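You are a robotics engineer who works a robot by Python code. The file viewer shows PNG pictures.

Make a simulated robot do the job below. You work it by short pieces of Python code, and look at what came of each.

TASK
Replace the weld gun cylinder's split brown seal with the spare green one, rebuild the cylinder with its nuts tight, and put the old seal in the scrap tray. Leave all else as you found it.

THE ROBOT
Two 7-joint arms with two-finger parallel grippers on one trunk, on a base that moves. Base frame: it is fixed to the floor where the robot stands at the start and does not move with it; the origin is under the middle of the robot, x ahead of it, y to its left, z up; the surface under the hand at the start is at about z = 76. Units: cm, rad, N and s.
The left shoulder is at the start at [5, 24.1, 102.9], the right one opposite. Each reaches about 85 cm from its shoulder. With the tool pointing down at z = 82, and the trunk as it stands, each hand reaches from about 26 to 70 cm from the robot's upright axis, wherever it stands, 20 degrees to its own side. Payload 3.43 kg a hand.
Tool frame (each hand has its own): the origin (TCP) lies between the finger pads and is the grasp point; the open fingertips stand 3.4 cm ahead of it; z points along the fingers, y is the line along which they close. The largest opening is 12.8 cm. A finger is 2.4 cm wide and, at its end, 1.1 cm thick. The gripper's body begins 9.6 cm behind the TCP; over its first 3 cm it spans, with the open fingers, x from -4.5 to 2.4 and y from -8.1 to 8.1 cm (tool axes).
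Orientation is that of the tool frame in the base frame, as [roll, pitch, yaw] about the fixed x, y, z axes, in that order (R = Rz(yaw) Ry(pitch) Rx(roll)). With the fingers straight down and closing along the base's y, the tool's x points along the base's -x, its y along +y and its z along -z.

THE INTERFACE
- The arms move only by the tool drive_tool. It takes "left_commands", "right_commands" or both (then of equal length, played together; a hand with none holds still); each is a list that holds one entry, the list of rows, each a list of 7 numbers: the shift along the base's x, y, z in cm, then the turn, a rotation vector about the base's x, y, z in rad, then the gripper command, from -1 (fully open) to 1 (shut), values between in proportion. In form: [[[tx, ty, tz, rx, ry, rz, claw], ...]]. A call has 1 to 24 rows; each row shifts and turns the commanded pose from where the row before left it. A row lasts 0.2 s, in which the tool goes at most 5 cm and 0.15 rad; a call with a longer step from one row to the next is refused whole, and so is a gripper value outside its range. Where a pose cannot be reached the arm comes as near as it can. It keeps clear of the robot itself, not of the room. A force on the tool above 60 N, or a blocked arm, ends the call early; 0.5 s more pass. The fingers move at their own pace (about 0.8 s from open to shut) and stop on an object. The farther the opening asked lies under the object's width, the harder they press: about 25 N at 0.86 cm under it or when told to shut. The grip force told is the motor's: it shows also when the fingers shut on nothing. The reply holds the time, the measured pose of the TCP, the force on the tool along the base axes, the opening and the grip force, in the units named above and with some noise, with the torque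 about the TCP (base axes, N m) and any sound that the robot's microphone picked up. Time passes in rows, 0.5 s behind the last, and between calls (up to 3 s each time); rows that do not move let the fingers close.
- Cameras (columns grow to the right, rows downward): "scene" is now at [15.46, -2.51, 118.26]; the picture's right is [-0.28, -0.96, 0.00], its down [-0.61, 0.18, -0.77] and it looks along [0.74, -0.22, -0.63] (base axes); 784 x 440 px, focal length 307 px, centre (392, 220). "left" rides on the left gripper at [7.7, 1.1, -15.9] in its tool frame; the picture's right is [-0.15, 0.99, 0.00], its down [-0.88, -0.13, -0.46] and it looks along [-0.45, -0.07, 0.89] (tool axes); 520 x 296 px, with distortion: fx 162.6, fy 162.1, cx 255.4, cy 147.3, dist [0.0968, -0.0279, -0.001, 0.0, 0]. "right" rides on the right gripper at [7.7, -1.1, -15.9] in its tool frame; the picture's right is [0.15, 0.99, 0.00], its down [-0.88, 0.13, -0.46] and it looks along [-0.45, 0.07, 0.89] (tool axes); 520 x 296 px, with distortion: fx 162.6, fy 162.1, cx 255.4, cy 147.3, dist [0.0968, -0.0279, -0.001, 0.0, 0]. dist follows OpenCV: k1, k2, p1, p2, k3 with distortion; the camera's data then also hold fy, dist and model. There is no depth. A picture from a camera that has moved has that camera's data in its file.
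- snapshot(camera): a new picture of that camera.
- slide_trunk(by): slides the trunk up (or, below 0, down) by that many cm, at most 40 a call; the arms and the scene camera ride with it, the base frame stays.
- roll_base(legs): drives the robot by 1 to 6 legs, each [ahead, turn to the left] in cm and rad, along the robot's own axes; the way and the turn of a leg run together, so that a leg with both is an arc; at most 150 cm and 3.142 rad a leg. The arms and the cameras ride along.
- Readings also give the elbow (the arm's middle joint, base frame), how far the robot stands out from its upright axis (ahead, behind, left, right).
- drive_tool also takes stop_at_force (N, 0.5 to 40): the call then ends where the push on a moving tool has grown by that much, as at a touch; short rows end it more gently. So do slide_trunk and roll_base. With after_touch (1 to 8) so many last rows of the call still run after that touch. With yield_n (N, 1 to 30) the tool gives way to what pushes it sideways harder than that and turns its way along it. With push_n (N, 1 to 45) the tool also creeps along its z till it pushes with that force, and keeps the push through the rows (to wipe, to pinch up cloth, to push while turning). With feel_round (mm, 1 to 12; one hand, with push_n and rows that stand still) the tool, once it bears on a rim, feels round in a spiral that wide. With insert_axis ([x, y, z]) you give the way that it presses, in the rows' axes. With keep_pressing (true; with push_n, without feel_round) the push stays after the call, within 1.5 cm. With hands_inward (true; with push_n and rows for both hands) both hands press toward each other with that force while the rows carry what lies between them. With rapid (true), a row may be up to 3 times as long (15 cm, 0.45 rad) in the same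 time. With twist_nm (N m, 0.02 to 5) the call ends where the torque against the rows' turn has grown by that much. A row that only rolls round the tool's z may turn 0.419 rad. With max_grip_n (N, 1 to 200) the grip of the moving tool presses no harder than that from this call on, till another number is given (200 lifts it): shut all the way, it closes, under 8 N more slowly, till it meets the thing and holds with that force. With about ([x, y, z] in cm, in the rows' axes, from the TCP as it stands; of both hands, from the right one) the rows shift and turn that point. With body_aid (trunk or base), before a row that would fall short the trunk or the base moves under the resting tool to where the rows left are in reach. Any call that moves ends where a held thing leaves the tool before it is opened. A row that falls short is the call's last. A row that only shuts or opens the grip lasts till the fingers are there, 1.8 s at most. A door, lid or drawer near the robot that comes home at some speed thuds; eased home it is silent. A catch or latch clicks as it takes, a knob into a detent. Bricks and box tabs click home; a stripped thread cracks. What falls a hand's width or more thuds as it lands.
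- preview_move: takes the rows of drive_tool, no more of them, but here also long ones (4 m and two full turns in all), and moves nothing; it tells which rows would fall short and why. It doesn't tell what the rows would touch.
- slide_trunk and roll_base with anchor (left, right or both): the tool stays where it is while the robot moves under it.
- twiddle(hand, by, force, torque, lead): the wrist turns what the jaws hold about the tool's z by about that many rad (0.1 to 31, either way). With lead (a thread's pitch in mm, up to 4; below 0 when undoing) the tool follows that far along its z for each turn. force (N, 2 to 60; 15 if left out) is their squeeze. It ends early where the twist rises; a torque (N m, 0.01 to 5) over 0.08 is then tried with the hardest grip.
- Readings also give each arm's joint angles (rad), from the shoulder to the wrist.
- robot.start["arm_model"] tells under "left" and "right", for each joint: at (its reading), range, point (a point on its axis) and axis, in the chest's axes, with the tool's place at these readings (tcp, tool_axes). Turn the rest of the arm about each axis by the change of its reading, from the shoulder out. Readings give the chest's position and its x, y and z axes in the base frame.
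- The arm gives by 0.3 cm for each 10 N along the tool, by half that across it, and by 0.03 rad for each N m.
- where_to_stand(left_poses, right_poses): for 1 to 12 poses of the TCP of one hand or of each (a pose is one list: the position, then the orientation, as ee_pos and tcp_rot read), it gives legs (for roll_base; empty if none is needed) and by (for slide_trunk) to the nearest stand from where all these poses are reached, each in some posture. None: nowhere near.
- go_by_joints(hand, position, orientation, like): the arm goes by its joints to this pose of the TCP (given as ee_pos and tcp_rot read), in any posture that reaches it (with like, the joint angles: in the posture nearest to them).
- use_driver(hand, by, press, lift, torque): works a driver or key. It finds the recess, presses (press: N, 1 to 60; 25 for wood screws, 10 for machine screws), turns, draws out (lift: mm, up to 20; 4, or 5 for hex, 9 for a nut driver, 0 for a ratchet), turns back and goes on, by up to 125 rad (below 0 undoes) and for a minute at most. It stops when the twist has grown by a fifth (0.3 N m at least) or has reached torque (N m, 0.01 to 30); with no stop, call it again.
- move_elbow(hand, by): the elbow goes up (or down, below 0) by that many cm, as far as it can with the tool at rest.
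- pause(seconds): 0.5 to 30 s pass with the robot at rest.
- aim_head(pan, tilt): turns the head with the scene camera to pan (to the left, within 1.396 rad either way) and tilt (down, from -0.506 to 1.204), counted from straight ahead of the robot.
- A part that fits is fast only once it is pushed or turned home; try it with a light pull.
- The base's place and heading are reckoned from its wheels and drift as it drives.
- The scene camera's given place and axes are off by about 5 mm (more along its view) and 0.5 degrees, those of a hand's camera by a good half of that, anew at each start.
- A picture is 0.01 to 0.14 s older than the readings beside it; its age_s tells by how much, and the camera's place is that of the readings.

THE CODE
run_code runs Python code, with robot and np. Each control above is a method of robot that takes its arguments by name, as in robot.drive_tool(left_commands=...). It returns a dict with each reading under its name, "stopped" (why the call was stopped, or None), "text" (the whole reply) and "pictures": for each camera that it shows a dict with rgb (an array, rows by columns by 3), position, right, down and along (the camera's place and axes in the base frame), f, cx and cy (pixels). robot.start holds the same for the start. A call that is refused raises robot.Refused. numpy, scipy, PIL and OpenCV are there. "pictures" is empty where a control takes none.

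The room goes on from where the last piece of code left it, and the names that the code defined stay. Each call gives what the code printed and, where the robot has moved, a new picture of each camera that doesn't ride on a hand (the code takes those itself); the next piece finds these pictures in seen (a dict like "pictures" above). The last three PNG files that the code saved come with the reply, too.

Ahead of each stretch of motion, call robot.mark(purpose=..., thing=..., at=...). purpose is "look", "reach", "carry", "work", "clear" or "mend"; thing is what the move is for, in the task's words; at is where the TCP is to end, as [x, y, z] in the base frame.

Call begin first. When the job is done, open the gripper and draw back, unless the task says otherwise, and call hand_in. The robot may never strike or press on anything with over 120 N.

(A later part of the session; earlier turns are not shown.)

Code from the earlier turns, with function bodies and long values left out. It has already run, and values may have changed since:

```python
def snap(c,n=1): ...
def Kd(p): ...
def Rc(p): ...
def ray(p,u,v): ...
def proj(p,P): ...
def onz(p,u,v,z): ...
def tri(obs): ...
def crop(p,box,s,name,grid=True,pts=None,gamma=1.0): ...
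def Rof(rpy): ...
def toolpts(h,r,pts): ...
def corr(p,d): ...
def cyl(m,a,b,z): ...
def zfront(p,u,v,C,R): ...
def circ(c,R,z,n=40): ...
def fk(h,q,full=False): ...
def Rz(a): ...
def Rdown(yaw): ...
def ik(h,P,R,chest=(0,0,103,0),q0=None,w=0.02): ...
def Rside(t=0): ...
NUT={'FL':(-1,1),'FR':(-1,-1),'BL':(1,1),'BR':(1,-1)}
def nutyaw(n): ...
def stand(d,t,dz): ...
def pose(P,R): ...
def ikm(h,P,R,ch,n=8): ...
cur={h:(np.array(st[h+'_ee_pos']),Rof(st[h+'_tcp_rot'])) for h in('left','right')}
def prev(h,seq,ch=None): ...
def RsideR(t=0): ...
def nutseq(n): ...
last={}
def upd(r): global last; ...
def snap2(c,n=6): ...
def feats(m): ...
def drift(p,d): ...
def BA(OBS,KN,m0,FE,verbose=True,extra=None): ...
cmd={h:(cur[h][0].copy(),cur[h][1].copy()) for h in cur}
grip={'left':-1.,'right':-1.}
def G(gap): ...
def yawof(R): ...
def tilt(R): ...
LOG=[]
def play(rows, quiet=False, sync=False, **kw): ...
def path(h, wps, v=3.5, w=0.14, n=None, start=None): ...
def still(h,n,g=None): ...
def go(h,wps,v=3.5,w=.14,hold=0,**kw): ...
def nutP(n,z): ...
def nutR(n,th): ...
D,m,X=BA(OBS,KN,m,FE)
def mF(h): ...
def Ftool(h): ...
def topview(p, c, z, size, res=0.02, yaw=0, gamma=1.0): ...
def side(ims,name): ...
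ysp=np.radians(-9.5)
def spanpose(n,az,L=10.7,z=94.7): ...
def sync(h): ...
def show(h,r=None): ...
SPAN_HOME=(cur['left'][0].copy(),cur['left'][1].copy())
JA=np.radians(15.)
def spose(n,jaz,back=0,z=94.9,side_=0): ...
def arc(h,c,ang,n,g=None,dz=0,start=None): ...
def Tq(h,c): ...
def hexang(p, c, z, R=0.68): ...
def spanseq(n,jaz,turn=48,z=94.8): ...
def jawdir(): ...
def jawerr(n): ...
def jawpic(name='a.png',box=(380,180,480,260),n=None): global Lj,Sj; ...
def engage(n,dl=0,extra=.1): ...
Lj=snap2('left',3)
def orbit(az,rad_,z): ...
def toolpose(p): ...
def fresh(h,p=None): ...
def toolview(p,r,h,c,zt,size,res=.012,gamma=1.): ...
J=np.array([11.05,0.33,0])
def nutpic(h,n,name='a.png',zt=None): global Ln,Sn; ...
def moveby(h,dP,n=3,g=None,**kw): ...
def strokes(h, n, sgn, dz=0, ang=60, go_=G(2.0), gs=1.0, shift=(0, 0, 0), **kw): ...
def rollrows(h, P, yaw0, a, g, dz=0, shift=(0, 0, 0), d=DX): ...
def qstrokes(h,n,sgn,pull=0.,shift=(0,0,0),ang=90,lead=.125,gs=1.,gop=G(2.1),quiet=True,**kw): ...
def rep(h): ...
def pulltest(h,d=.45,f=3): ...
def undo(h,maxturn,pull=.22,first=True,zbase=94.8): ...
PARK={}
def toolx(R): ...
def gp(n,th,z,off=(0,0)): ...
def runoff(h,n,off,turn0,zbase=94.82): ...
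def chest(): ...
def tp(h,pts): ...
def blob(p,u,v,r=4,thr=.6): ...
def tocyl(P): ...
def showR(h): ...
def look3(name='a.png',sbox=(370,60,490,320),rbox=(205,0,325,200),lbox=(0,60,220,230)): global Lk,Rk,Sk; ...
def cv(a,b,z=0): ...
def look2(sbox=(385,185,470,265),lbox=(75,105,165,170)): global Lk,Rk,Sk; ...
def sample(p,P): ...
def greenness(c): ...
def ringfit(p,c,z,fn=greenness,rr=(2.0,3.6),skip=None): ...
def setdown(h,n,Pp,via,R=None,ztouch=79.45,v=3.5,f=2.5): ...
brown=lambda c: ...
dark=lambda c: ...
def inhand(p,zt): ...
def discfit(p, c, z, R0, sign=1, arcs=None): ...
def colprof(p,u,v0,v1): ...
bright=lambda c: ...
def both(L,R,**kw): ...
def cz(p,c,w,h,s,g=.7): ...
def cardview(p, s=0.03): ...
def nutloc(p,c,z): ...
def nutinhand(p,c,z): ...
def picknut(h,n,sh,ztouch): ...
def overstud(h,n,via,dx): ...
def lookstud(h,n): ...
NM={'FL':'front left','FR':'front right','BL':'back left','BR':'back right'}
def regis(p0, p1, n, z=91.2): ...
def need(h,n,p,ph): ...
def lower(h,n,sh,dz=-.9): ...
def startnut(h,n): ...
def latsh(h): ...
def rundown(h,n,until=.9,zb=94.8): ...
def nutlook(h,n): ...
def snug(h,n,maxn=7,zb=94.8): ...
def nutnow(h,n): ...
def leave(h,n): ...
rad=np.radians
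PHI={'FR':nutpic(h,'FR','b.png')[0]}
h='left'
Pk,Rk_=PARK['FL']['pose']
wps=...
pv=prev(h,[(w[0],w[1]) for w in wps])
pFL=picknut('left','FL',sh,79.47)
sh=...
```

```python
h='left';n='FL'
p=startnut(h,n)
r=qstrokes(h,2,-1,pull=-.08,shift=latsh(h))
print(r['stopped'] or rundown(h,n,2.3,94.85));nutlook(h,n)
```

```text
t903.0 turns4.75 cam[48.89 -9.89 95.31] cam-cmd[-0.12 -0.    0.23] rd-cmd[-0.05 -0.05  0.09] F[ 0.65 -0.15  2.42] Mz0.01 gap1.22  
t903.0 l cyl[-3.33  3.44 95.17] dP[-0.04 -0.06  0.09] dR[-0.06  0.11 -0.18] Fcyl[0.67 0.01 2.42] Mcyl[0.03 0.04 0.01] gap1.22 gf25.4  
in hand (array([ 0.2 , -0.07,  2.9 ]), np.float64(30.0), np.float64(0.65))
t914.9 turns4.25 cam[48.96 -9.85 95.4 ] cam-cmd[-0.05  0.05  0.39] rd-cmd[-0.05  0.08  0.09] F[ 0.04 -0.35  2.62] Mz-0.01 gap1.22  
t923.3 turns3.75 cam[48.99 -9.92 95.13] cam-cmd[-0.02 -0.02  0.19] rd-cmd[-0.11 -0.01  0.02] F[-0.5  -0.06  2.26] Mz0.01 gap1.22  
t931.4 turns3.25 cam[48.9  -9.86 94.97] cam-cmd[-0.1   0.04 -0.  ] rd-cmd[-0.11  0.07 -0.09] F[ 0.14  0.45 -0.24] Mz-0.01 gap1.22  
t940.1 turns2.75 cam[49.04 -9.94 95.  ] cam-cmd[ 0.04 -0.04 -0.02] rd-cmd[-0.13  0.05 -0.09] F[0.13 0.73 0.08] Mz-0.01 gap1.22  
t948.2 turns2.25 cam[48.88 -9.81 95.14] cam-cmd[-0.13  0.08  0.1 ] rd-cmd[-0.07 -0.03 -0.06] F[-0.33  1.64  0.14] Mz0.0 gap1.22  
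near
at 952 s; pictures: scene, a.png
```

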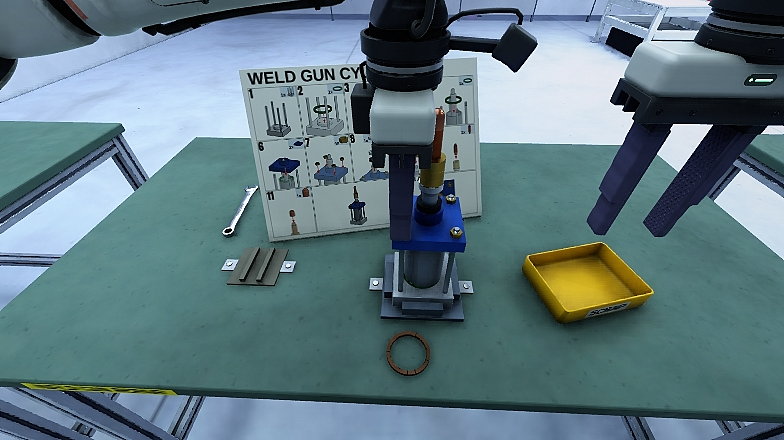

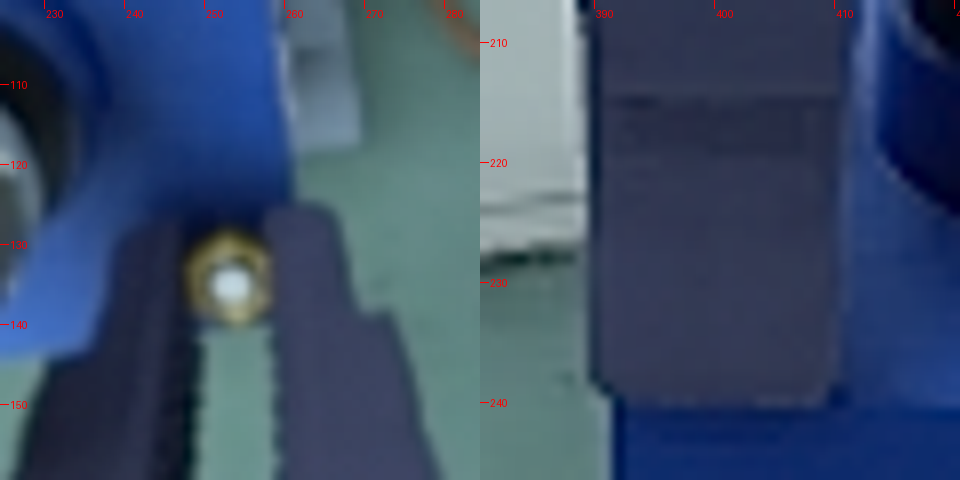

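```python
res=rundown(h,n,.3,94.87);print(res)
if res=='near': print(snug(h,n,zb=94.87))
showR(h);print((yawof(cur[h][1])-np.degrees(nutyaw(n))+180)%360-180);nutlook(h,n)
print(SPAN_HOME if not isinstance(SPAN_HOME,dict) else {k:v for k,v in SPAN_HOME.items() if k!='pic'},J,np.degrees(JA),ysp)
```

```text
t963.5 turns1.75 cam[48.85 -9.89 95.  ] cam-cmd[-0.15 -0.04  0.01] rd-cmd[ 0.1  -0.03 -0.19] F[ 1.34 -0.13  0.12] Mz0.0 gap1.22  
t972.0 turns1.25 cam[48.86 -9.86 94.97] cam-cmd[-0.16 -0.    0.  ] rd-cmd[ 0.1  -0.01 -0.21] F[-0.66  0.41 -0.01] Mz-0.01 gap1.22  
t981.0 turns0.75 cam[48.82 -9.83 94.79] cam-cmd[-0.19  0.02 -0.15] rd-cmd[-0.16  0.01 -0.06] F[ 0.49  1.43 -0.1 ] Mz-0.02 gap1.22  
t990.3 turns0.25 cam[48.84 -9.79 94.95] cam-cmd[-0.18  0.04 -0.02] rd-cmd[-0.19 -0.06 -0.04] F[ 0.71 -2.66  1.96] Mz0.02 gap1.23  
near
t995.9 turns0.00 cam[48.88 -9.84 94.78] cam-cmd[-0.09  0.09  0.01] rd-cmd[0. 0. 0.] F[ 0.5 -0.2  0.4] Mz-0.09 gap1.22 stopped in row 11 (left hand): the torque grew by the amount asked; the commanded pose is now the measured one 
snug
t995.9 l cyl[-3.31  3.45 94.77] dP[0. 0. 0.] dR[0. 0. 0.] Fcyl[ 0.53 -0.08  0.4 ] Mcyl[ 0.03 -0.04 -0.09] gap1.22 gf25.1 stopped in row 11 (left hand): the torque grew by the amount asked; the commande 
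-37.30051382678482
(array([74.58, 18.53, 79.58]), array([[ 0.99, -0.16, -0.  ],
       [-0.16, -0.99,  0.  ],
       [-0.  , -0.  , -1.  ]])) [11.05  0.33  0.  ] 14.999999999999998 -0.16580627893946132
at 998 s; pictures: scene, a.png
```

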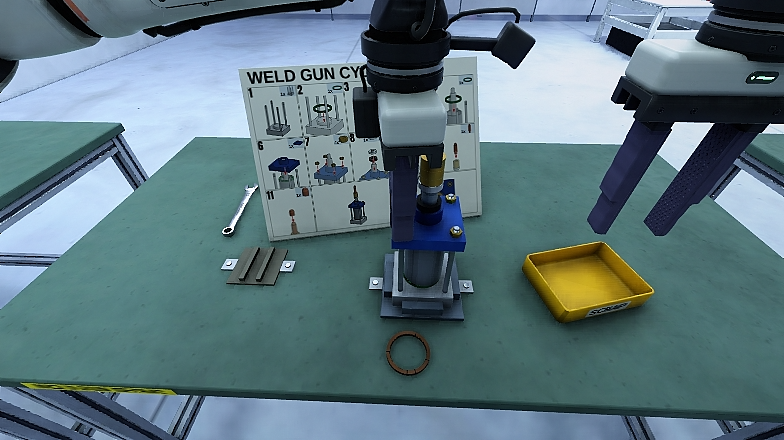

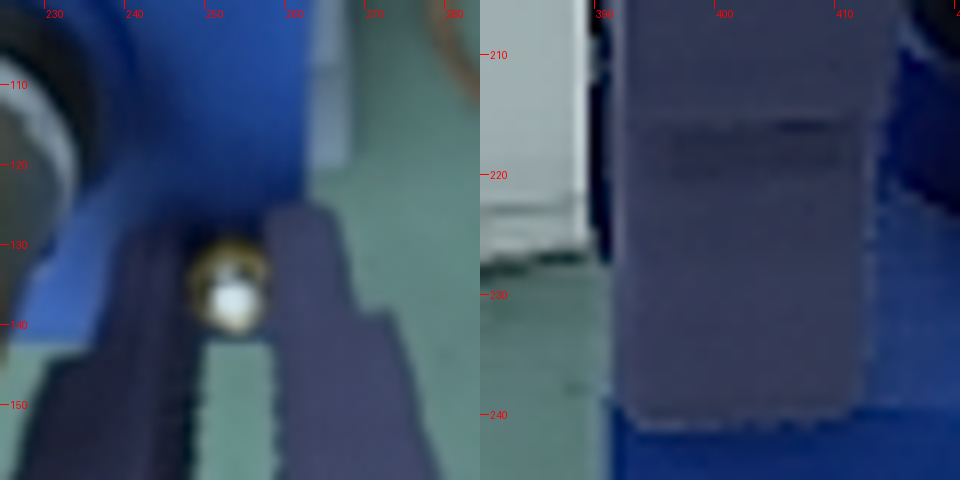

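```python
h='left';Ps,Rs=SPAN_HOME
leave(h,'FL');PHI['FL']=nutpic(h,'FL','b.png')[0];print(PHI)
wps=[(np.array([50,-2,98.]),Rdown(rad(285)),None),(np.array([56,13,96.]),Rdown(rad(325)),None),(np.array([66,18,92.]),Rs,None),(np.array([73.3,19.2,84.]),Rs,None),(np.array([74.3,18.7,81.6]),Rs,G(2.6))]
pv=prev(h,[(w[0],w[1]) for w in wps]);print(pv['text'][:300])
if pv['text'].startswith('every row'):
    robot.mark(purpose='reach',thing='spanner',at=[float(x) for x in Ps])
    r=go(h,wps,hold=2,quiet=True);show(h,r)
    p=snap2(h,3);print(toolpose(p)[0])
    side([toolview(p,last,h,(4,0),toolpose(p)[0][2]-76.5,(22,10),.025)[0],crop(p,(130,0,390,200),3,None)],'a.png')
```

```text
hex (np.float64(37.4), array([-0.1 , -0.04]), np.float64(0.56)) tool-nut (cyl) [-0.16  0.17 97.36]
{'FR': np.float64(15.3), 'BL': np.float64(8.2), 'FL': np.float64(37.4)}
every row is in reach
t1003.3 l P[74.23 18.6  81.55] dP[-0.07 -0.1  -0.05] yaw351.2 dy0.3 tl[-0.03  0.16] F[-0.46, -0.45, -0.38] M[0.01, -0.04, 0.01] gap2.63 gf0.1  
[74.3  18.74 81.6 ]
at 1003 s; pictures: scene, b.png, a.png
```

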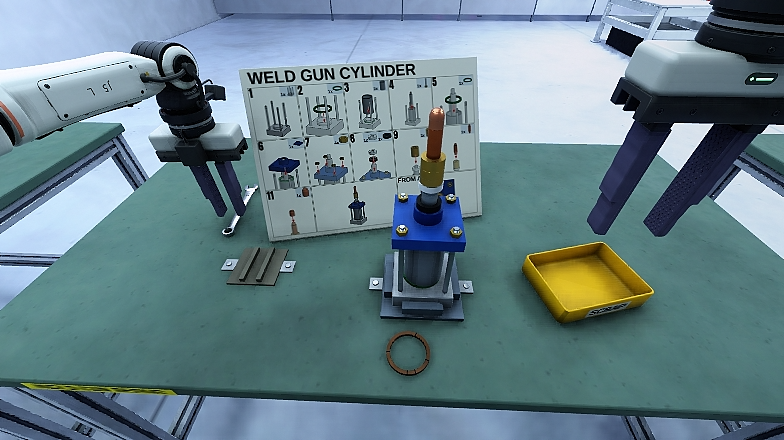

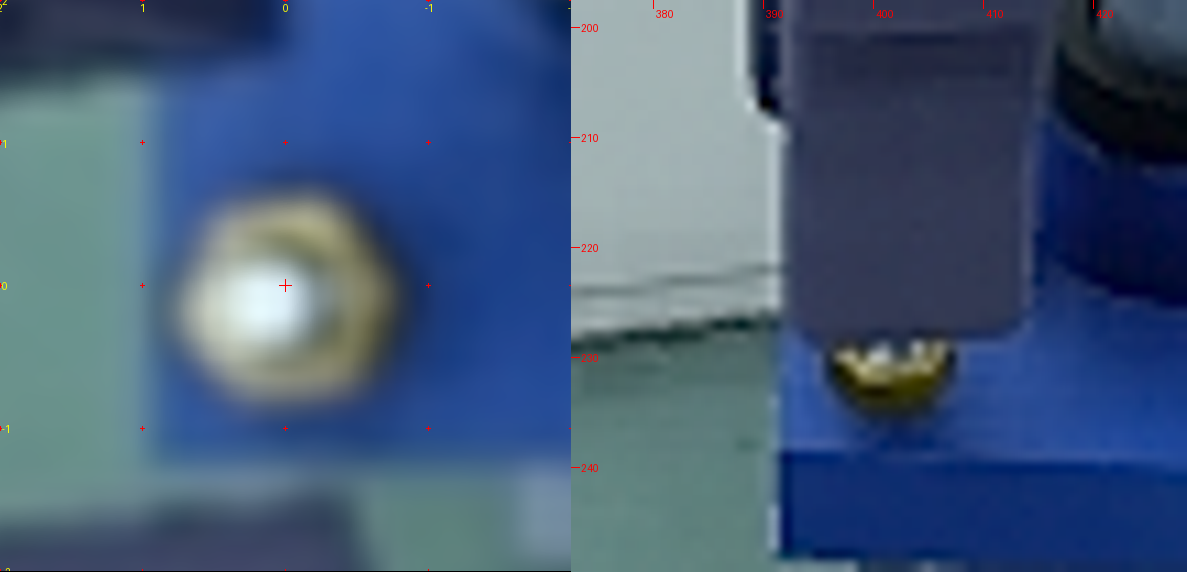

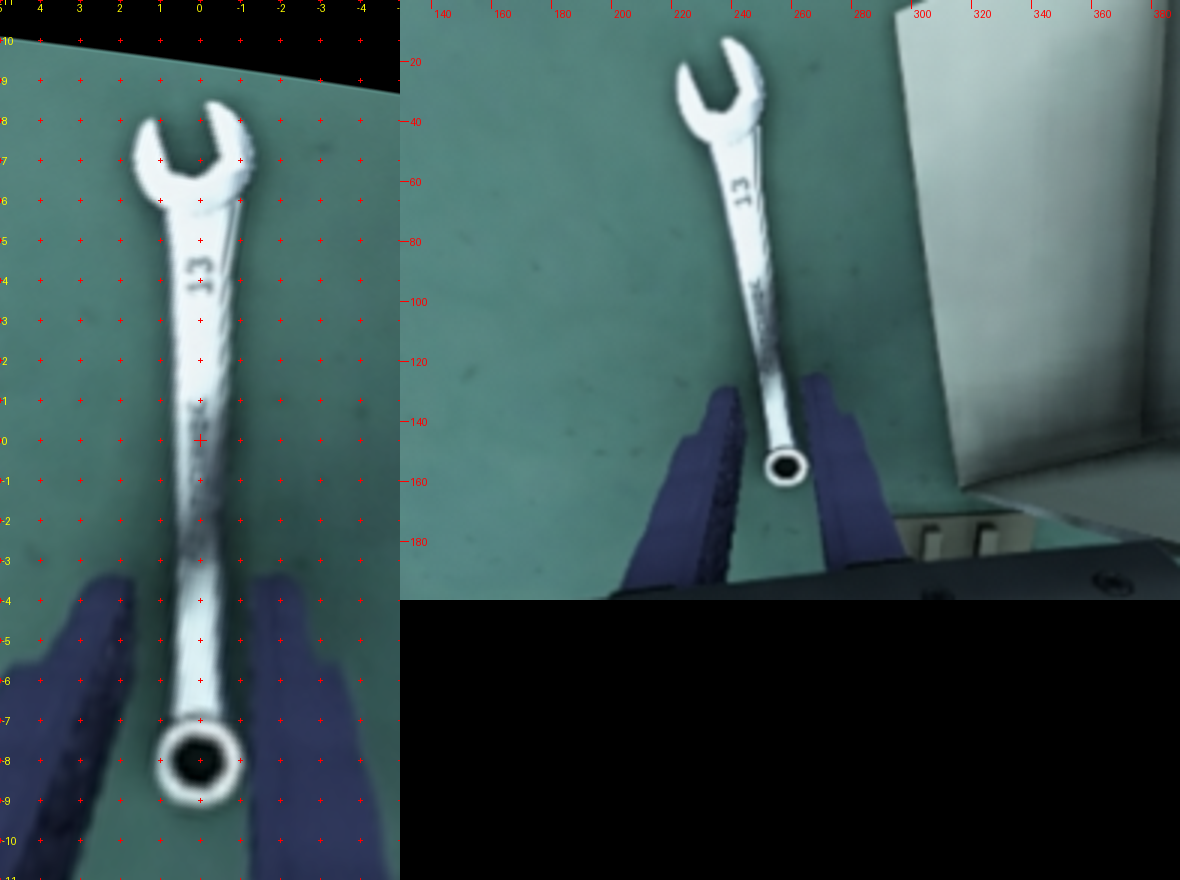

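```python
d=Ps-cmd[h][0];g=grip[h]
rows=[[d[0]/3,d[1]/3,(79.95-cur[h][0][2])/3,0,0,0,g]]*3+[[0,0,-.13,0,0,0,g]]*5
r=play({h:rows},stop_at_force=3,quiet=True);show(h,r)
r=play({h:[[0,0,.04,0,0,0,g],[0,0,0,0,0,0,1.]]+still(h,2,1.)},quiet=True);show(h,r)
Lj_old=Lj
jawpic('a.png')
side([toolview(Lj_old,last,'left',(11,0),2.95,(5,6),.01)[0],toolview(Lj,last,'left',(11,0),2.95,(5,6),.01)[0]],'b.png')
print([l for l in LOG if 'torque grew' in l][-1][:900])
```

```text
t1005.2 l P[74.57 18.52 79.37] dP[-0.01 -0.01  0.02] yaw351.2 dy0.4 tl[ 0.22 -0.07] F[0.3, 0.0, 2.7] M[0.02, 0.04, 0.0] gap2.63 gf0.1  
t1006.5 l P[74.59 18.51 79.39] dP[ 0.01 -0.02 -0.  ] yaw351.2 dy0.3 tl[-0.4   0.03] F[0.56, -0.05, 2.7] M[0.03, 0.07, -0.03] gap1.21 gf25.2  
time_s: 995.9
left_ee_pos: [48.97, -9.93, 94.77]
left_tcp_rot: [-3.138, -0.001, -1.676]
left_force: [0.5, -0.2, 0.4]
left_moment: [0.02, -0.05, -0.09]
left_finger_gap: 1.22
left_grip_force: 25.1
left_joint angles: [1.972, 0.182, -1.576, 1.503, -1.183, 1.66, -0.138]
left_elbow: [46.29, 19.69, 114.71]
right_ee_pos: [41.45, -33.31, 97.83]
right_tcp_rot: [-3.141, 0.001, 2.899]
right_force: [-0.7, -0.1, 0.3]
right_moment: [-0.01, 0.0, 0.01]
right_finger_gap: 5.06
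right_grip_force: 0.2
right_joint angles: [2.037, 0.944, -1.529, 1.878, -1.173, 1.88, -2.096]
right_elbow: [20.4, -52.19, 111.72]
left joints allow a turn about the tool's z of: [2.793, -3.84]
trunk travel left (down, up): [-19.9, 20.2]
robot x, y, heading: [7.66, -0.97, -0.205]
stands out: [48.8, 28.0, 33.2, 54.3]
chest position: [7.76, -0.69, 102.75]
chest axes: [[0.9801, -0.1986, 0.0], [0.1986, 0.9801, 0.0], [0.0, 0.0, 1.0]]
head
at 1007 s; pictures: scene, a.png, b.png
```

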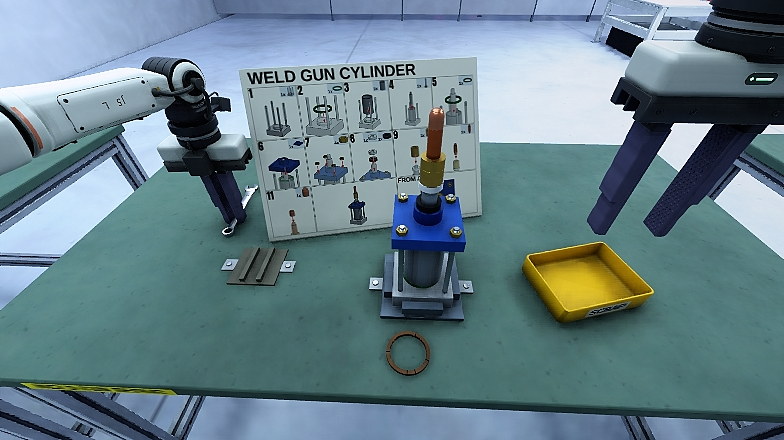

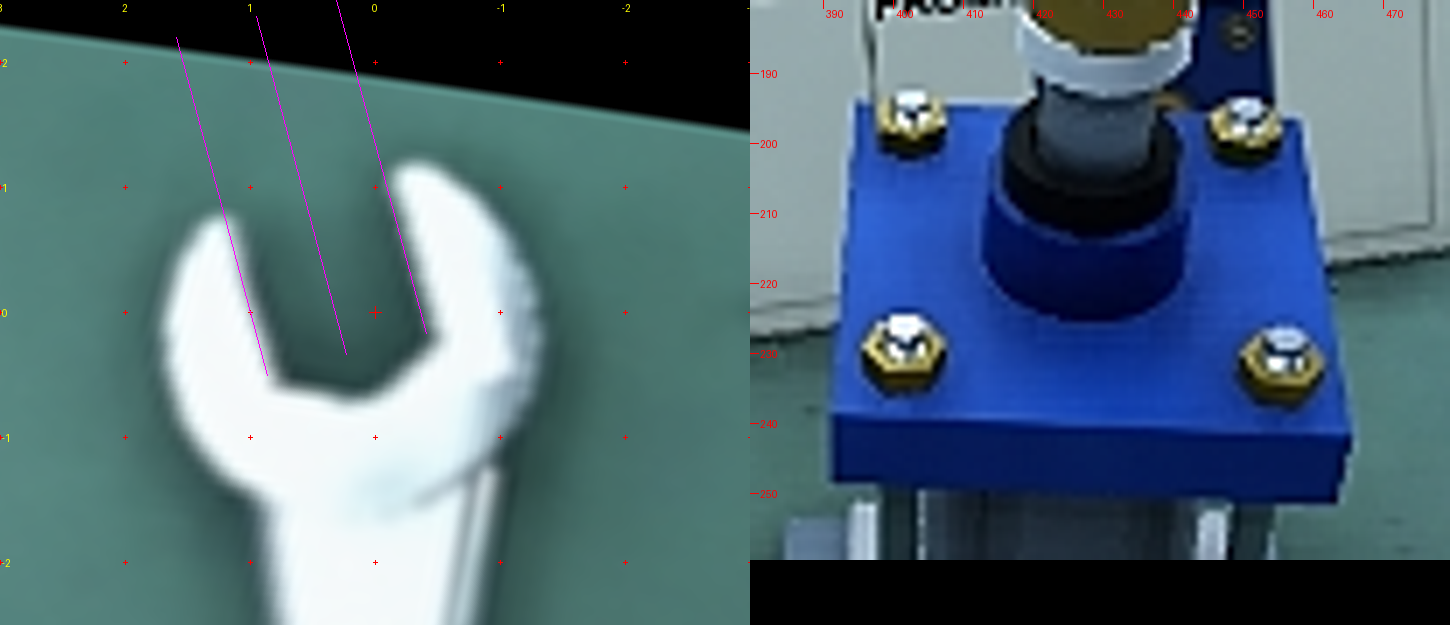

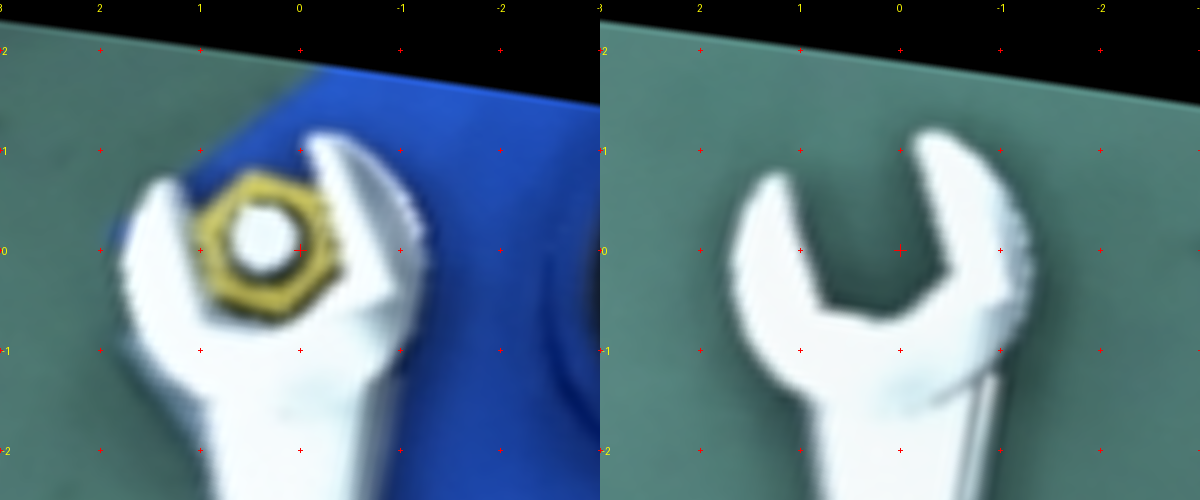

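```python
J=np.array([11.07,.28,0.])
Sz=snap2('scene',6)
for n in NUT: print(n,hexang(corr(Sz,D['scene']),nutP(n,0),91.75))
side([topview(corr(Sz,D['scene']),nutP(n,0),91.8,(2.4,2.4),.008,m['psi'],.7) for n in('BL','BR','FL','FR')],'a.png')
base_seq=[(np.array([68,19.3,88.]),Rs),(np.array([55,14,96.]),Rdown(rad(330)))]
def pvs(seq):
    t=prev('left',base_seq+seq)['text'];print(t[:500])
pvs([spose('BL',-53,2.2),spose('BL',-53),spose('BL',-70),spose('BL',-88)])
pvs([spose('BL',-53,2.2),spose('FL',-22,3,97),spose('FR',13,2.2),spose('FR',13),spose('FR',-5),spose('FR',-22)])
pvs([spose('FL',-22,2.2),spose('FL',-22),spose('FL',-40),spose('FL',-58)])
pvs([spose('BL',-53,3,97),spose('BR',-108,0,97),spose('BR',-108,2.2),spose('BR',-108),spose('BR',-115),spose('BR',-122),spose('BR',-129),spose('BR',-136),spose('BR',-143)])
pvs([spose('FL',-22,3,97),spose('FR',13,2.2,97),spose('FR',45,2.2,97),spose('BR',72,2.2),spose('BR',72),spose('BR',55),spose('BR',40)])
```

```text
FL (np.float64(40.7), array([-0.13, -0.01]), np.float64(0.61))
FR (np.float64(30.4), array([-0.23,  0.03]), np.float64(0.61))
BL (np.float64(4.2), array([-0.04, -0.03]), np.float64(0.62))
BR (np.float64(-4.4), array([-0.08, -0.02]), np.float64(0.62))
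every row is in reach
every row is in reach
every row is in reach
left hand would fall short: row 10, 11 (row 10: the arm would meet the robot's body; short by 0.9 cm and 0.07 rad; the last pose is in reach with the trunk moved by 15.0 cm; with body_aid the robot looks for a place from which the rows are in reach)
left hand would fall short: row 6, 7, 8 (row 6: the arm would meet the robot's body; short by 9.1 cm and 0.367 rad; another posture of the arm reaches the last pose; with body_aid the robot looks for a place from which the rows are in reach)
at 1007 s; pictures: scene, a.png
```

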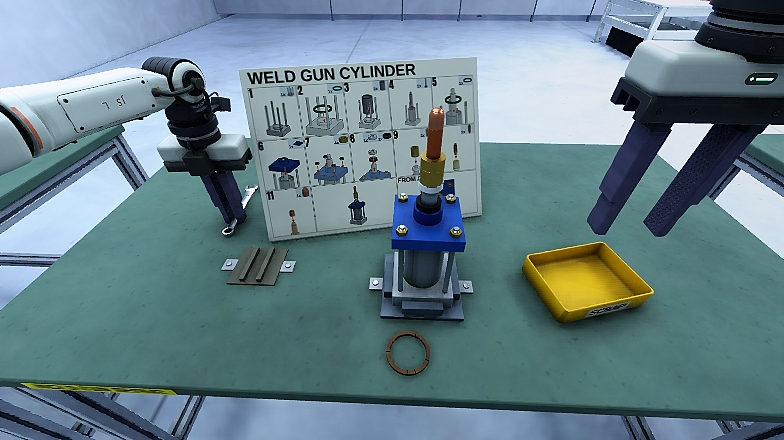

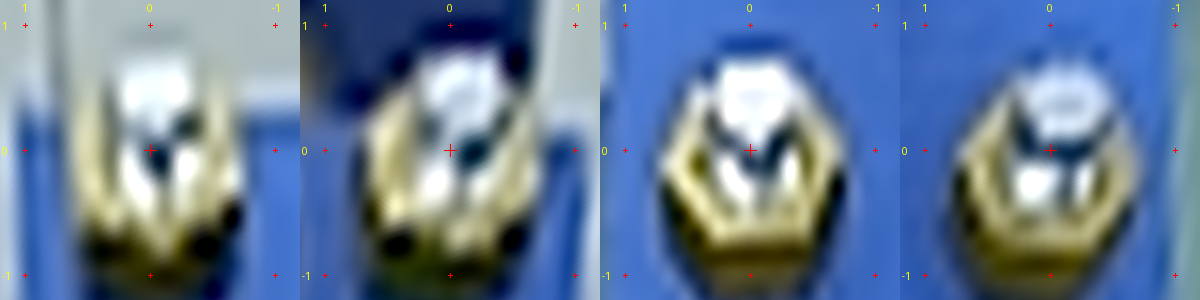

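```python
h='left'
def tospan(n,jaz,via,back=2.2,z=94.8):
    Pt,Rt=spose(n,jaz,back,z)
    robot.mark(purpose='carry',thing='spanner to the '+NM[n]+' nut',at=[float(x) for x in spose(n,jaz,0,z)[0]])
    r=go(h,[(P,R,1.) for P,R in via]+[(spose(n,jaz,back+.6,z+1.3)[0],Rt,1.),(Pt,Rt,1.)],hold=2,quiet=True);showR(h)
    return spanlook(n)
def spanlook(n):
    global Lj
    jawpic('a.png');fresh(h,Lj);print('cam',tocyl(cur[h][0]),'jaw az',(yawof(cur[h][1])+15-np.degrees(m['psi'])+180)%360-180,'err',jawerr(n))
    q=corr(Lj,D[h]);hx=hexang(q,nutP(n,0),91.8);print('hex',hx)
    topview(q,nutP(n,0),91.8,(5,5),.008,m['psi'],.8).save('b.png')
tospan('BL',-53,[(np.array([74.2,18.7,82.]),Rs),(np.array([68,19.3,88.]),Rs),(np.array([56,13,96.]),Rdown(rad(325)))])
```

```text
t1010.3 l cyl[-2.59 15.17 94.75] dP[-0.17 -0.06 -0.05] dR[-0.03 -0.23  0.25] Fcyl[-0.19  0.07 -0.8 ] Mcyl[0.03 0.01 0.01] gap1.21 gf24.7  
cam [-2.63 15.31 94.93] jaw az -52.74426811076296 err [2.38 0.05]
hex (np.float64(-3.3), array([-0.12,  0.11]), np.float64(0.62))
at 1010 s; pictures: scene, a.png, b.png
```

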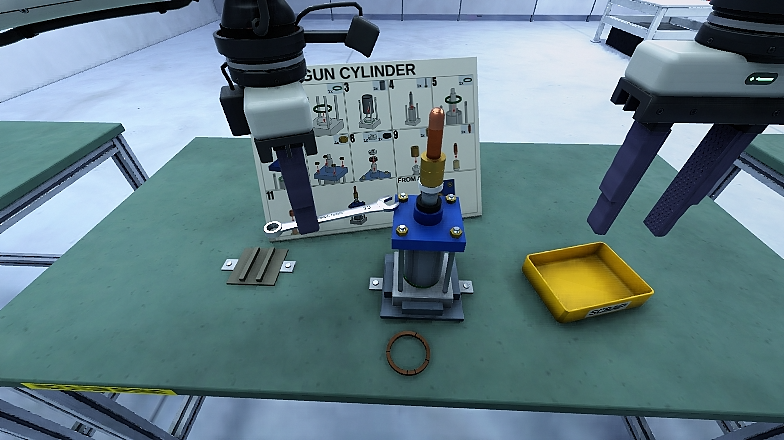

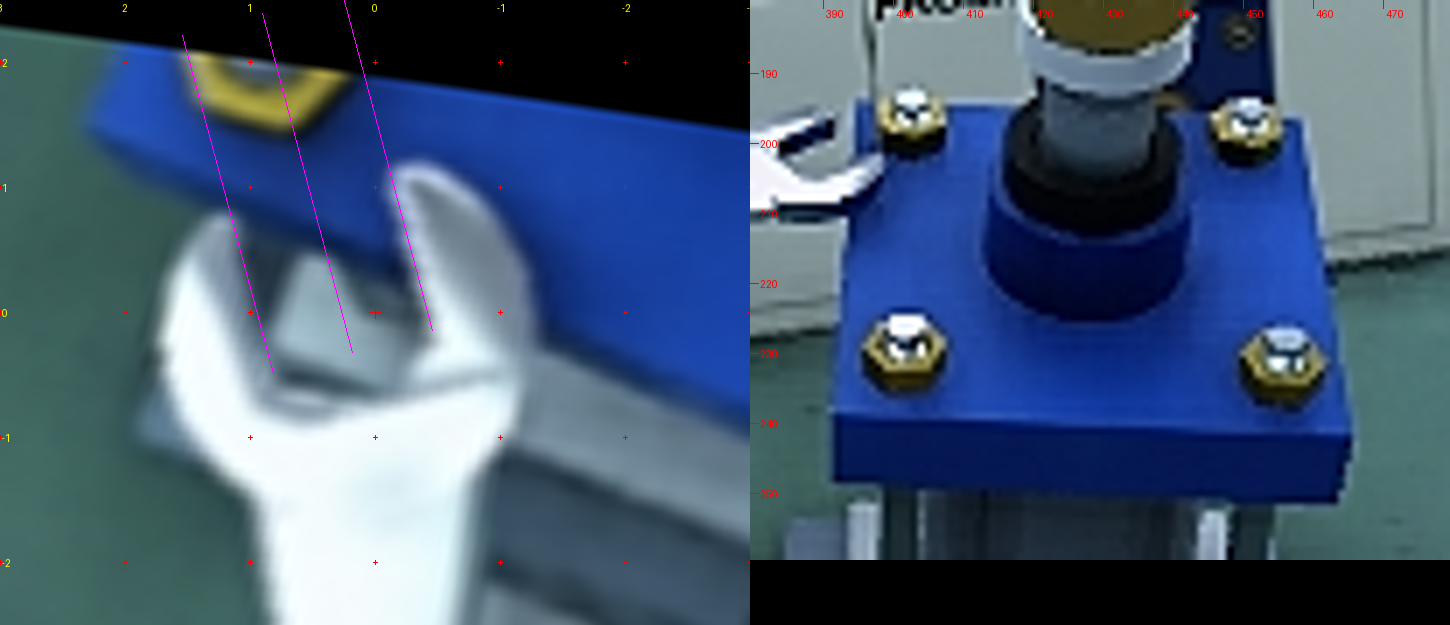

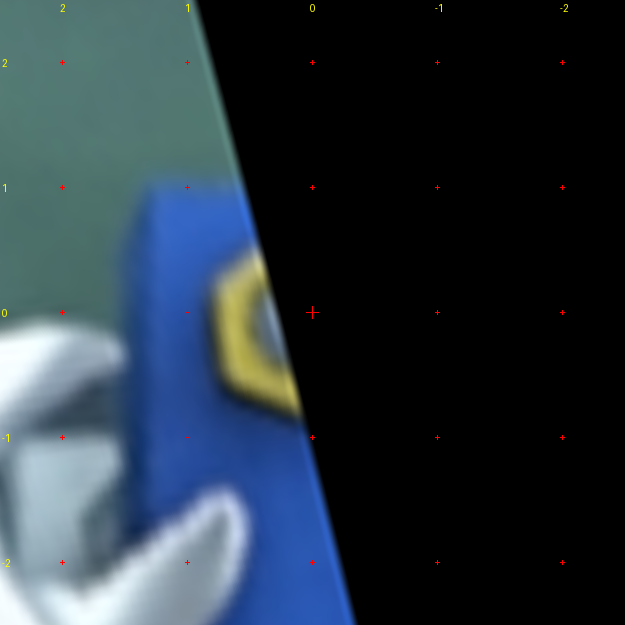

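```python
def jaz_(): return (yawof(cur[h][1])+15-np.degrees(m['psi'])+180)%360-180
def tight(n,deg,k=None):
    c=cmd[h][0]+Rz(np.radians(yawof(cmd[h][1])))@J
    r=play({h:arc(h,c,-np.radians(deg),k or max(2,int(round(deg/2.5))))+still(h,3,1.)},quiet=True,stop_at_force=17)
    print(f"jaw az {jaz_():.1f} Tq {Tq(h,nutP(n,0)):.2f}",end=' ');showR(h);return r
n='BL'
robot.mark(purpose='work',thing='back left nut, with the spanner',at=[float(x) for x in spose(n,-78,0,94.8)[0]])
r=engage(n,0.,.08);jawpic('a.png')
e=jawerr(n)
if abs(e[0])<.35:
    r=tight(n,12);jawpic('b.png')
```

```text
t1012.9 l P[53.45 -0.66 94.66] dP[0. 0. 0.] yaw278.9 dy0.0 tl[0.08 0.07] F[-0.4, 1.2, -0.2] M[0.03, 0.0, -0.06] gap1.21 gf25.0 STOP:stopped in row 9 (left hand): the force on the tool changed by as much as was asked; the commanded pose now li 
left to go [ 0.05 -0.1 ]
jaw az -64.7 Tq -0.16 t1015.1 l cyl[ 1.03 14.1  94.69] dP[-0.02 -0.13  0.03] dR[ 0.23  0.34 -0.32] Fcyl[-2.91  1.05 -0.42] Mcyl[ 0.04  0.04 -0.13] gap1.21 gf24.8
at 1018 s; pictures: scene, a.png, b.png
```

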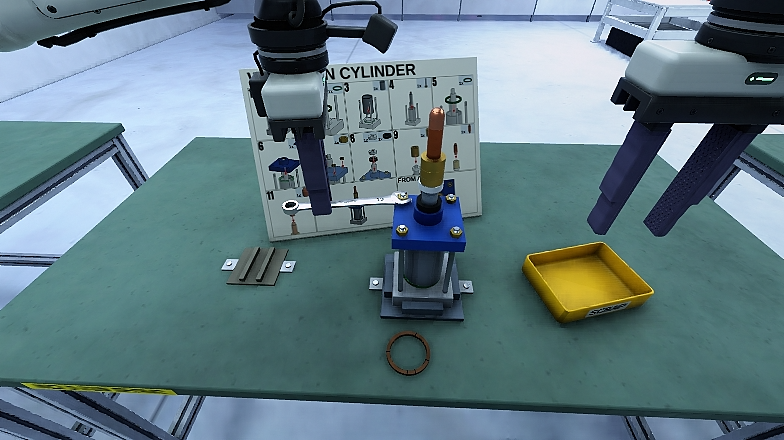

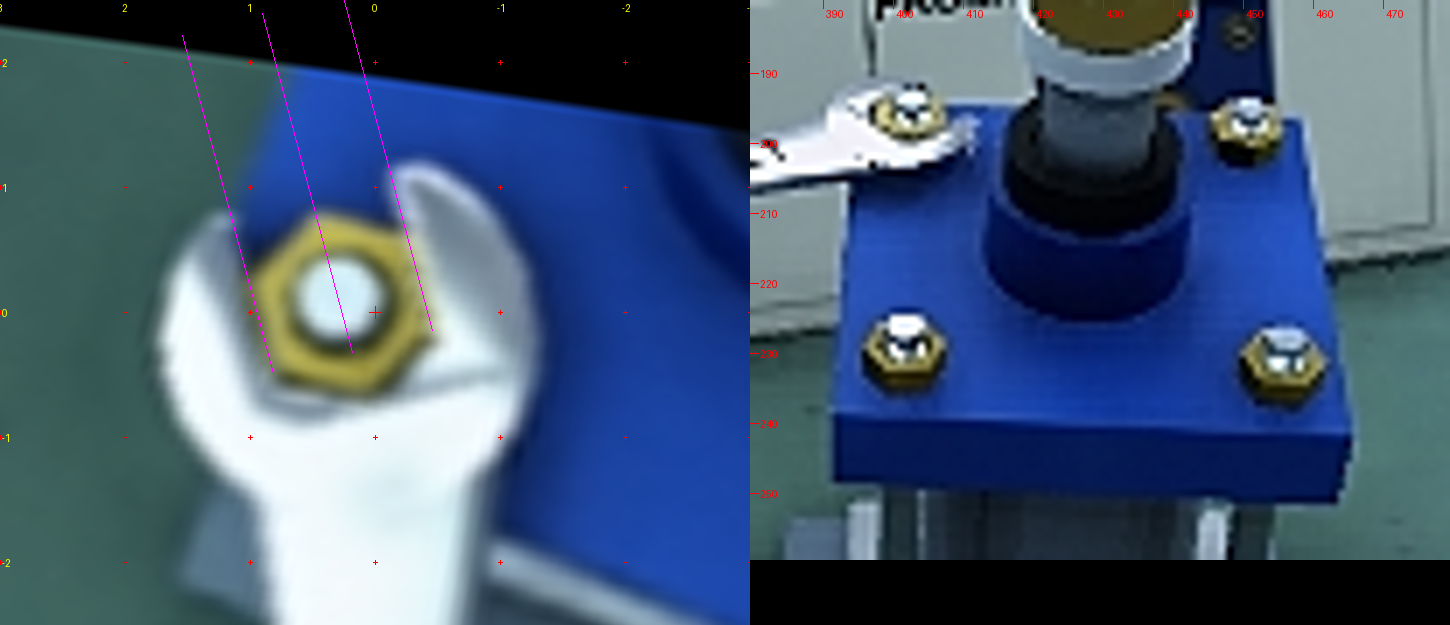

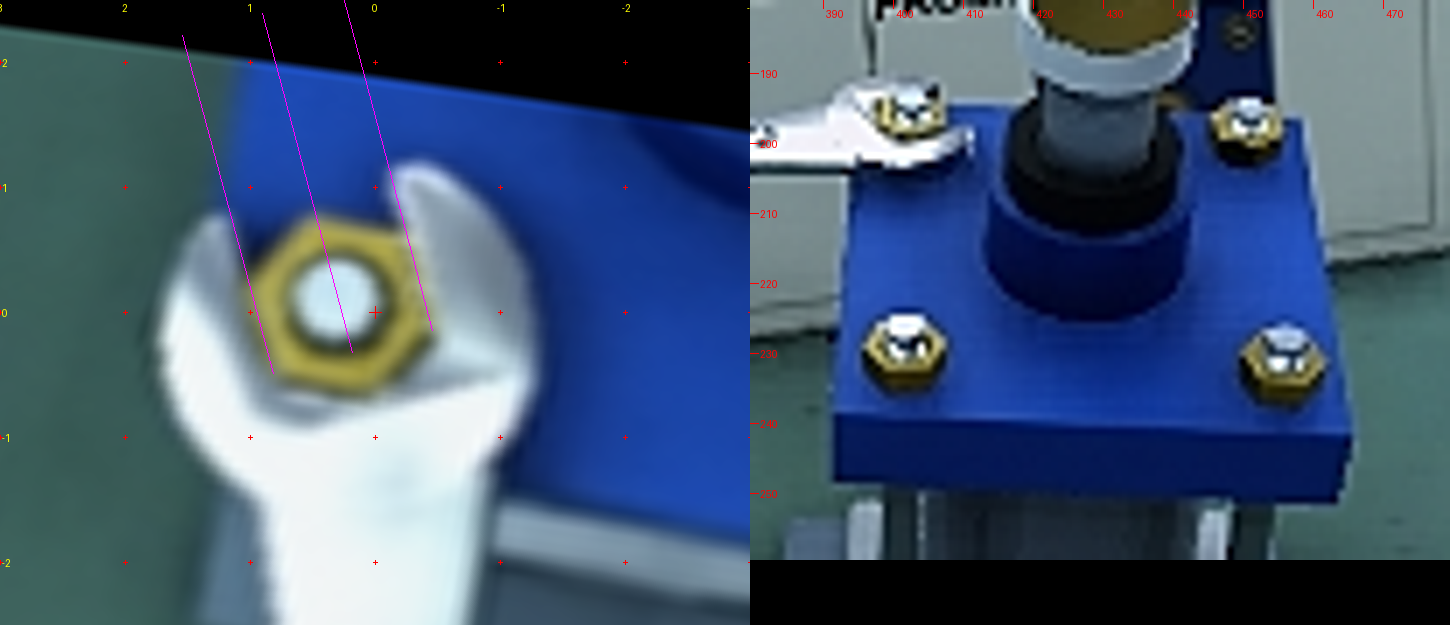

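```python
def tightento(n,azmin,T=1.15,first=12,slope=.045):
    hist=[(jaz_(),-Tq(h,nutP(n,0)))]
    while True:
        a,t=hist[-1]
        if t>=T: return 'tight',hist
        if a-azmin<1.: return 'end of stroke',hist
        step=float(np.clip(min((T+.08-t)/slope,a-azmin,first),1.5,first))
        r=tight(n,step)
        if r['stopped']: return 'stopped',hist
        hist.append((jaz_(),-Tq(h,nutP(n,0))))
print(tightento('BL',-112));jawpic('a.png')
```

```text
jaw az -76.5 Tq -0.18 t1023.7 l cyl[ 3.26 14.2  94.7 ] dP[-0.09 -0.27  0.04] dR[ 0.06  0.24 -0.06] Fcyl[-2.72 -0.36  0.  ] Mcyl[ 0.02  0.11 -0.12] gap1.21 gf24.5  
jaw az -88.5 Tq -0.24 t1025.9 l cyl[ 5.57 14.22 94.54] dP[-0.08 -0.01 -0.12] dR[ 0.01  0.3  -0.1 ] Fcyl[-2.47 -1.02 -0.29] Mcyl[-0.04  0.2  -0.01] gap1.21 gf24.8  
jaw az -100.6 Tq -0.09 t1027.7 l cyl[ 7.87 13.44 94.63] dP[ 0.02 -0.09 -0.03] dR[ 0.11  0.09 -0.24] Fcyl[-1.84 -0.67 -0.56] Mcyl[ 0.02 -0.   -0.07] gap1.21 gf24.6  
jaw az -112.0 Tq -0.15 t1029.9 l cyl[ 9.69 12.31 94.64] dP[-0.07 -0.13 -0.02] dR[ 0.14  0.19 -0.23] Fcyl[-3.02 -1.06 -0.49] Mcyl[-0.09 -0.02 -0.05] gap1.21 gf25.2  
('end of stroke', [(np.float64(-64.72220374869607), np.float64(0.16049451897792225)), (np.float64(-76.46783854887798), np.float64(0.1769792393033976)), (np.float64(-88.49995224662524), np.float64(0.23621094125359876)), (np.float64(-100.64665750339867), np.float64(0.08645451415649358)), (np.float64(-111.99122184698899), np.float64(0.15405655605960505))])
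at 1033 s; pictures: scene, a.png
```

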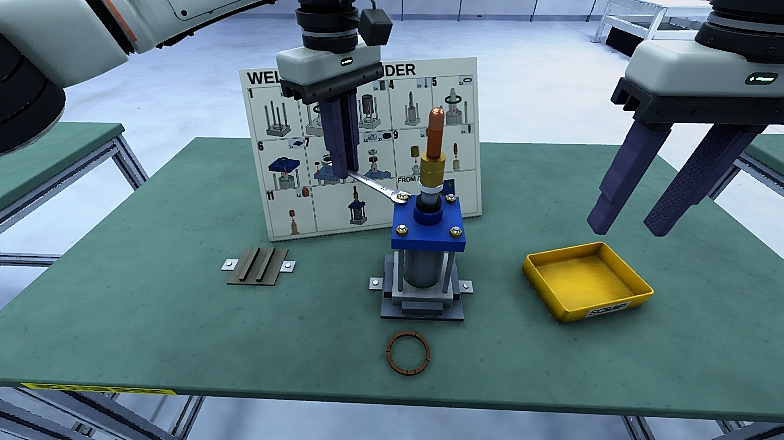

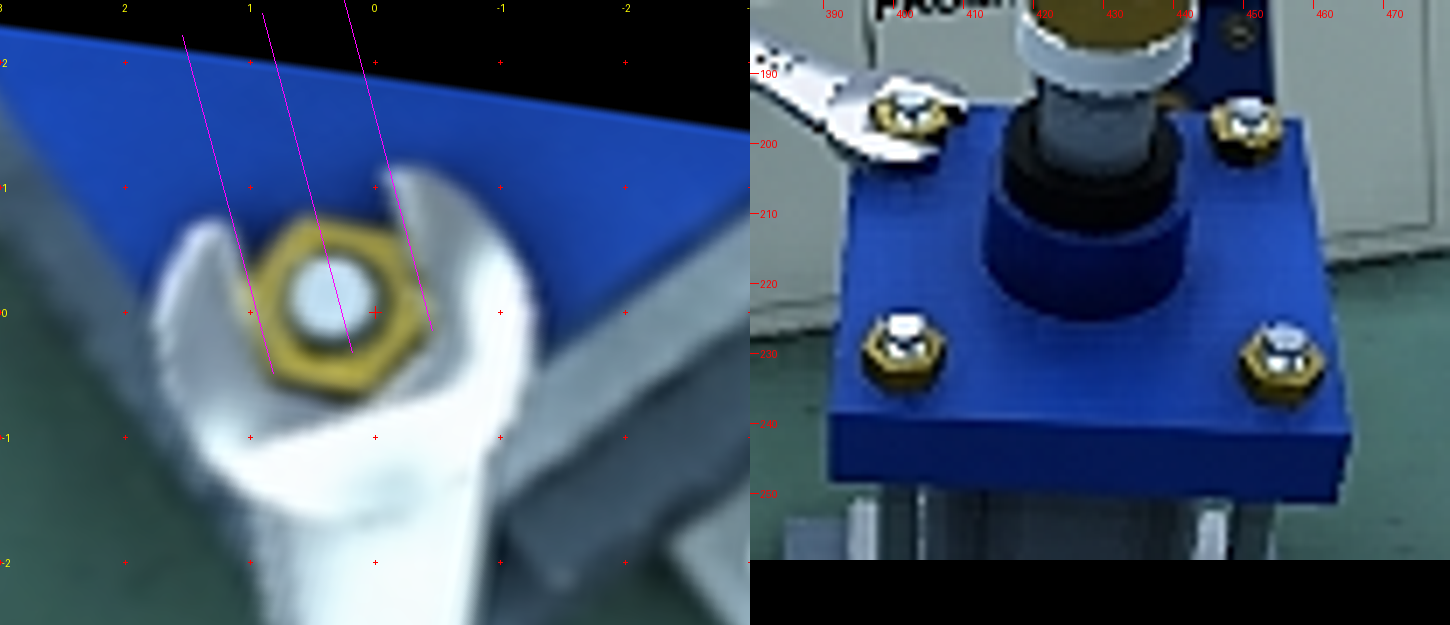

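```python
import re,ast
def parse(t):
    d={}
    for l in t.split('\n'):
        if ': ' in l:
            k,v=l.split(': ',1)
            try: d[k]=ast.literal_eval(v)
            except Exception: d[k]=v
    return d
LG=[parse(t) for t in LOG]
for d in LG:
    if 'left_ee_pos' not in d or d['time_s']>235: continue
    P=np.array(d['left_ee_pos']);R=Rof(d['left_tcp_rot'])
    if not 94.2<P[2]<95.3: continue
    F=np.array(d.get('left_mean force',d['left_force']));M=d['left_moment'][2];y=np.radians(yawof(R));jc=P+Rz(y)@J
    nn=min(NUT,key=lambda n:np.linalg.norm((jc-nutP(n,0))[:2]));dist=np.linalg.norm((jc-nutP(nn,0))[:2])
    if dist<.6:
        dd=(P-nutP(nn,0))/100;T=-(M+dd[0]*F[1]-dd[1]*F[0])
        print(d['time_s'],nn,'jaz %.1f T %.2f Fz %.1f z %.2f'%((np.degrees(y)+15-np.degrees(m['psi'])+180)%360-180,T,F[2],P[2]),[k for k in d if 'sound' in k or 'hear' in k])
    elif np.linalg.norm(tocyl(P)[:2])<5.5: print('   ',d['time_s'],'fingers yaw %.0f Mz %.2f Fz %.1f z %.2f gap %.2f'%(np.degrees(y),M,F[2],P[2],d['left_finger_gap']))
print(set(k for d in LG for k in d))
```

```text
11.2 fingers yaw 286 Mz 0.01 Fz 0.3 z 94.68 gap 2.41
    12.8 fingers yaw 286 Mz 0.05 Fz 0.3 z 94.68 gap 1.21
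    13.5 fingers yaw 290 Mz -0.27 Fz 0.6 z 94.68 gap 1.24
    14.2 fingers yaw 295 Mz -0.20 Fz -0.1 z 94.62 gap 1.31
    14.8 fingers yaw 300 Mz -0.22 Fz 0.0 z 94.62 gap 1.34
    16.4 fingers yaw 331 Mz 0.00 Fz -0.6 z 94.62 gap 1.34
    18.0 fingers yaw 285 Mz 0.00 Fz 0.7 z 94.65 gap 2.13
    25.4 fingers yaw 285 Mz 0.05 Fz 0.4 z 94.66 gap 1.22
    26.4 fingers yaw 307 Mz -0.09 Fz 0.1 z 94.66 gap 1.40
43.0 FL jaz -60.2 T 0.03 Fz -0.8 z 94.84 []
44.6 FL jaz -57.3 T 0.06 Fz -0.6 z 94.72 []
46.2 FL jaz -54.8 T 0.97 Fz 0.4 z 94.86 []
47.1 FL jaz -53.5 T 1.01 Fz 0.6 z 94.76 []
48.0 FL jaz -52.3 T 1.01 Fz 0.1 z 94.85 []
48.9 FL jaz -51.2 T 1.07 Fz -0.2 z 94.87 []
49.8 FL jaz -50.0 T 1.00 Fz 0.4 z 94.89 []
51.4 FL jaz -45.0 T 0.83 Fz -0.4 z 94.85 []
53.0 FL jaz -39.7 T 0.55 Fz 0.6 z 94.84 []
54.5 FL jaz -27.0 T -0.00 Fz -0.4 z 94.88 []
55.8 FL jaz -12.5 T -0.02 Fz -0.8 z 94.84 []
61.2 FR jaz -0.0 T -0.06 Fz -0.6 z 94.77 []
62.9 FR jaz 8.0 T 1.00 Fz -0.1 z 94.74 []
65.9 FR jaz 37.8 T 0.03 Fz -1.7 z 94.76 []
74.4 BR jaz -119.6 T -0.03 Fz 0.0 z 94.59 []
78.0 BR jaz -89.6 T 0.03 Fz -0.7 z 94.70 []
83.7 BL jaz -59.7 T -0.01 Fz 1.0 z 94.55 []
87.7 BL jaz -21.5 T 0.08 Fz -0.7 z 94.55 []
    100.0 fingers yaw 272 Mz -0.02 Fz 0.5 z 94.72 gap 2.18
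    107.3 fingers yaw 332 Mz -0.01 Fz 0.5 z 94.74 gap 1.23
    115.9 fingers yaw 332 Mz 0.04 Fz -0.2 z 94.75 gap 1.23
    124.4 fingers yaw 332 Mz -0.05 Fz 0.1 z 94.77 gap 1.23
    125.8 fingers yaw 346 Mz -0.01 Fz -0.4 z 94.77 gap 1.23
    133.6 fingers yaw 346 Mz -0.03 Fz 0.3 z 95.16 gap 1.21
    140.8 fingers yaw 346 Mz 0.06 Fz -0.4 z 95.02 gap 1.23
    141.8 fingers yaw 346 Mz 0.01 Fz -0.8 z 95.02 gap 1.23
    148.8 fingers yaw 346 Mz 0.02 Fz -4.6 z 95.15 gap 1.23
    156.0 fingers yaw 346 Mz -0.01 Fz -2.0 z 95.17 gap 1.23
    162.8 fingers yaw 346 Mz 0.01 Fz -4.8 z 95.06 gap 1.23
    170.4 fingers yaw 346 Mz 0.04 Fz -4.5 z 95.12 gap 1.23
    178.4 fingers yaw 346 Mz 0.00 Fz -0.1 z 95.24 gap 1.23
    191.4 fingers yaw 166 Mz 0.01 Fz -1.2 z 94.61 gap 2.12
    193.5 fingers yaw 256 Mz 0.01 Fz 0.4 z 94.58 gap 1.42
    200.3 fingers yaw 256 Mz 0.00 Fz 0.1 z 94.83 gap 1.41
    207.3 fingers yaw 257 Mz 0.00 Fz -0.2 z 94.83 gap 1.41
    214.7 fingers yaw 256 Mz 0.01 Fz 0.6 z 94.96 gap 1.41
    221.8 fingers yaw 256 Mz 0.04 Fz 0.4 z 95.14 gap 1.42
    228.8 fingers yaw 256 Mz 0.02 Fz 0.0 z 95.14 gap 1.42
{'head pan, tilt', 'stopped in row 9 (right hand)', 'stopped in row 10 (right hand)', 'stopped in row 14 (left hand)', 'left_mean force', 'stands out', 'stopped in row 11 (right hand)', 'left_grip_force', 'right_force', 'right_tcp_rot', 'left_joint angles', 'chest axes', 'left_elbow', 'stopped in row 5 (left hand)', 'right_moment', 'stopped in row 10 (left hand)', 'left_ee_pos', 'left_force', 'stopped in row 7 (right hand)', 'left_finger_gap', 'right_grip_force', 'chest position', 'right_joint angles', 'stopped in row 8 (left hand)', 'stopped in row 12 (right hand)', 'trunk travel left (down, up)', 'stopped in row 3 (left hand)', "right joints allow a turn about the tool's z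 of", 'stopped in row 15 (left hand)', 'stopped in row 6 (right hand)', 'time_s', 'stopped in row 7 (left hand)', 'right_finger_gap', 'right_mean force', 'left_tcp_rot', 'stopped in row 11 (left hand)', "left joints allow a turn about the tool's z of", 'right_ee_pos', 'robot x, y, heading', 'left_moment', 'stopped in row 9 (left hand)', 'right_elbow'}
at 1033 s; pictures: none, as the robot has not moved
```

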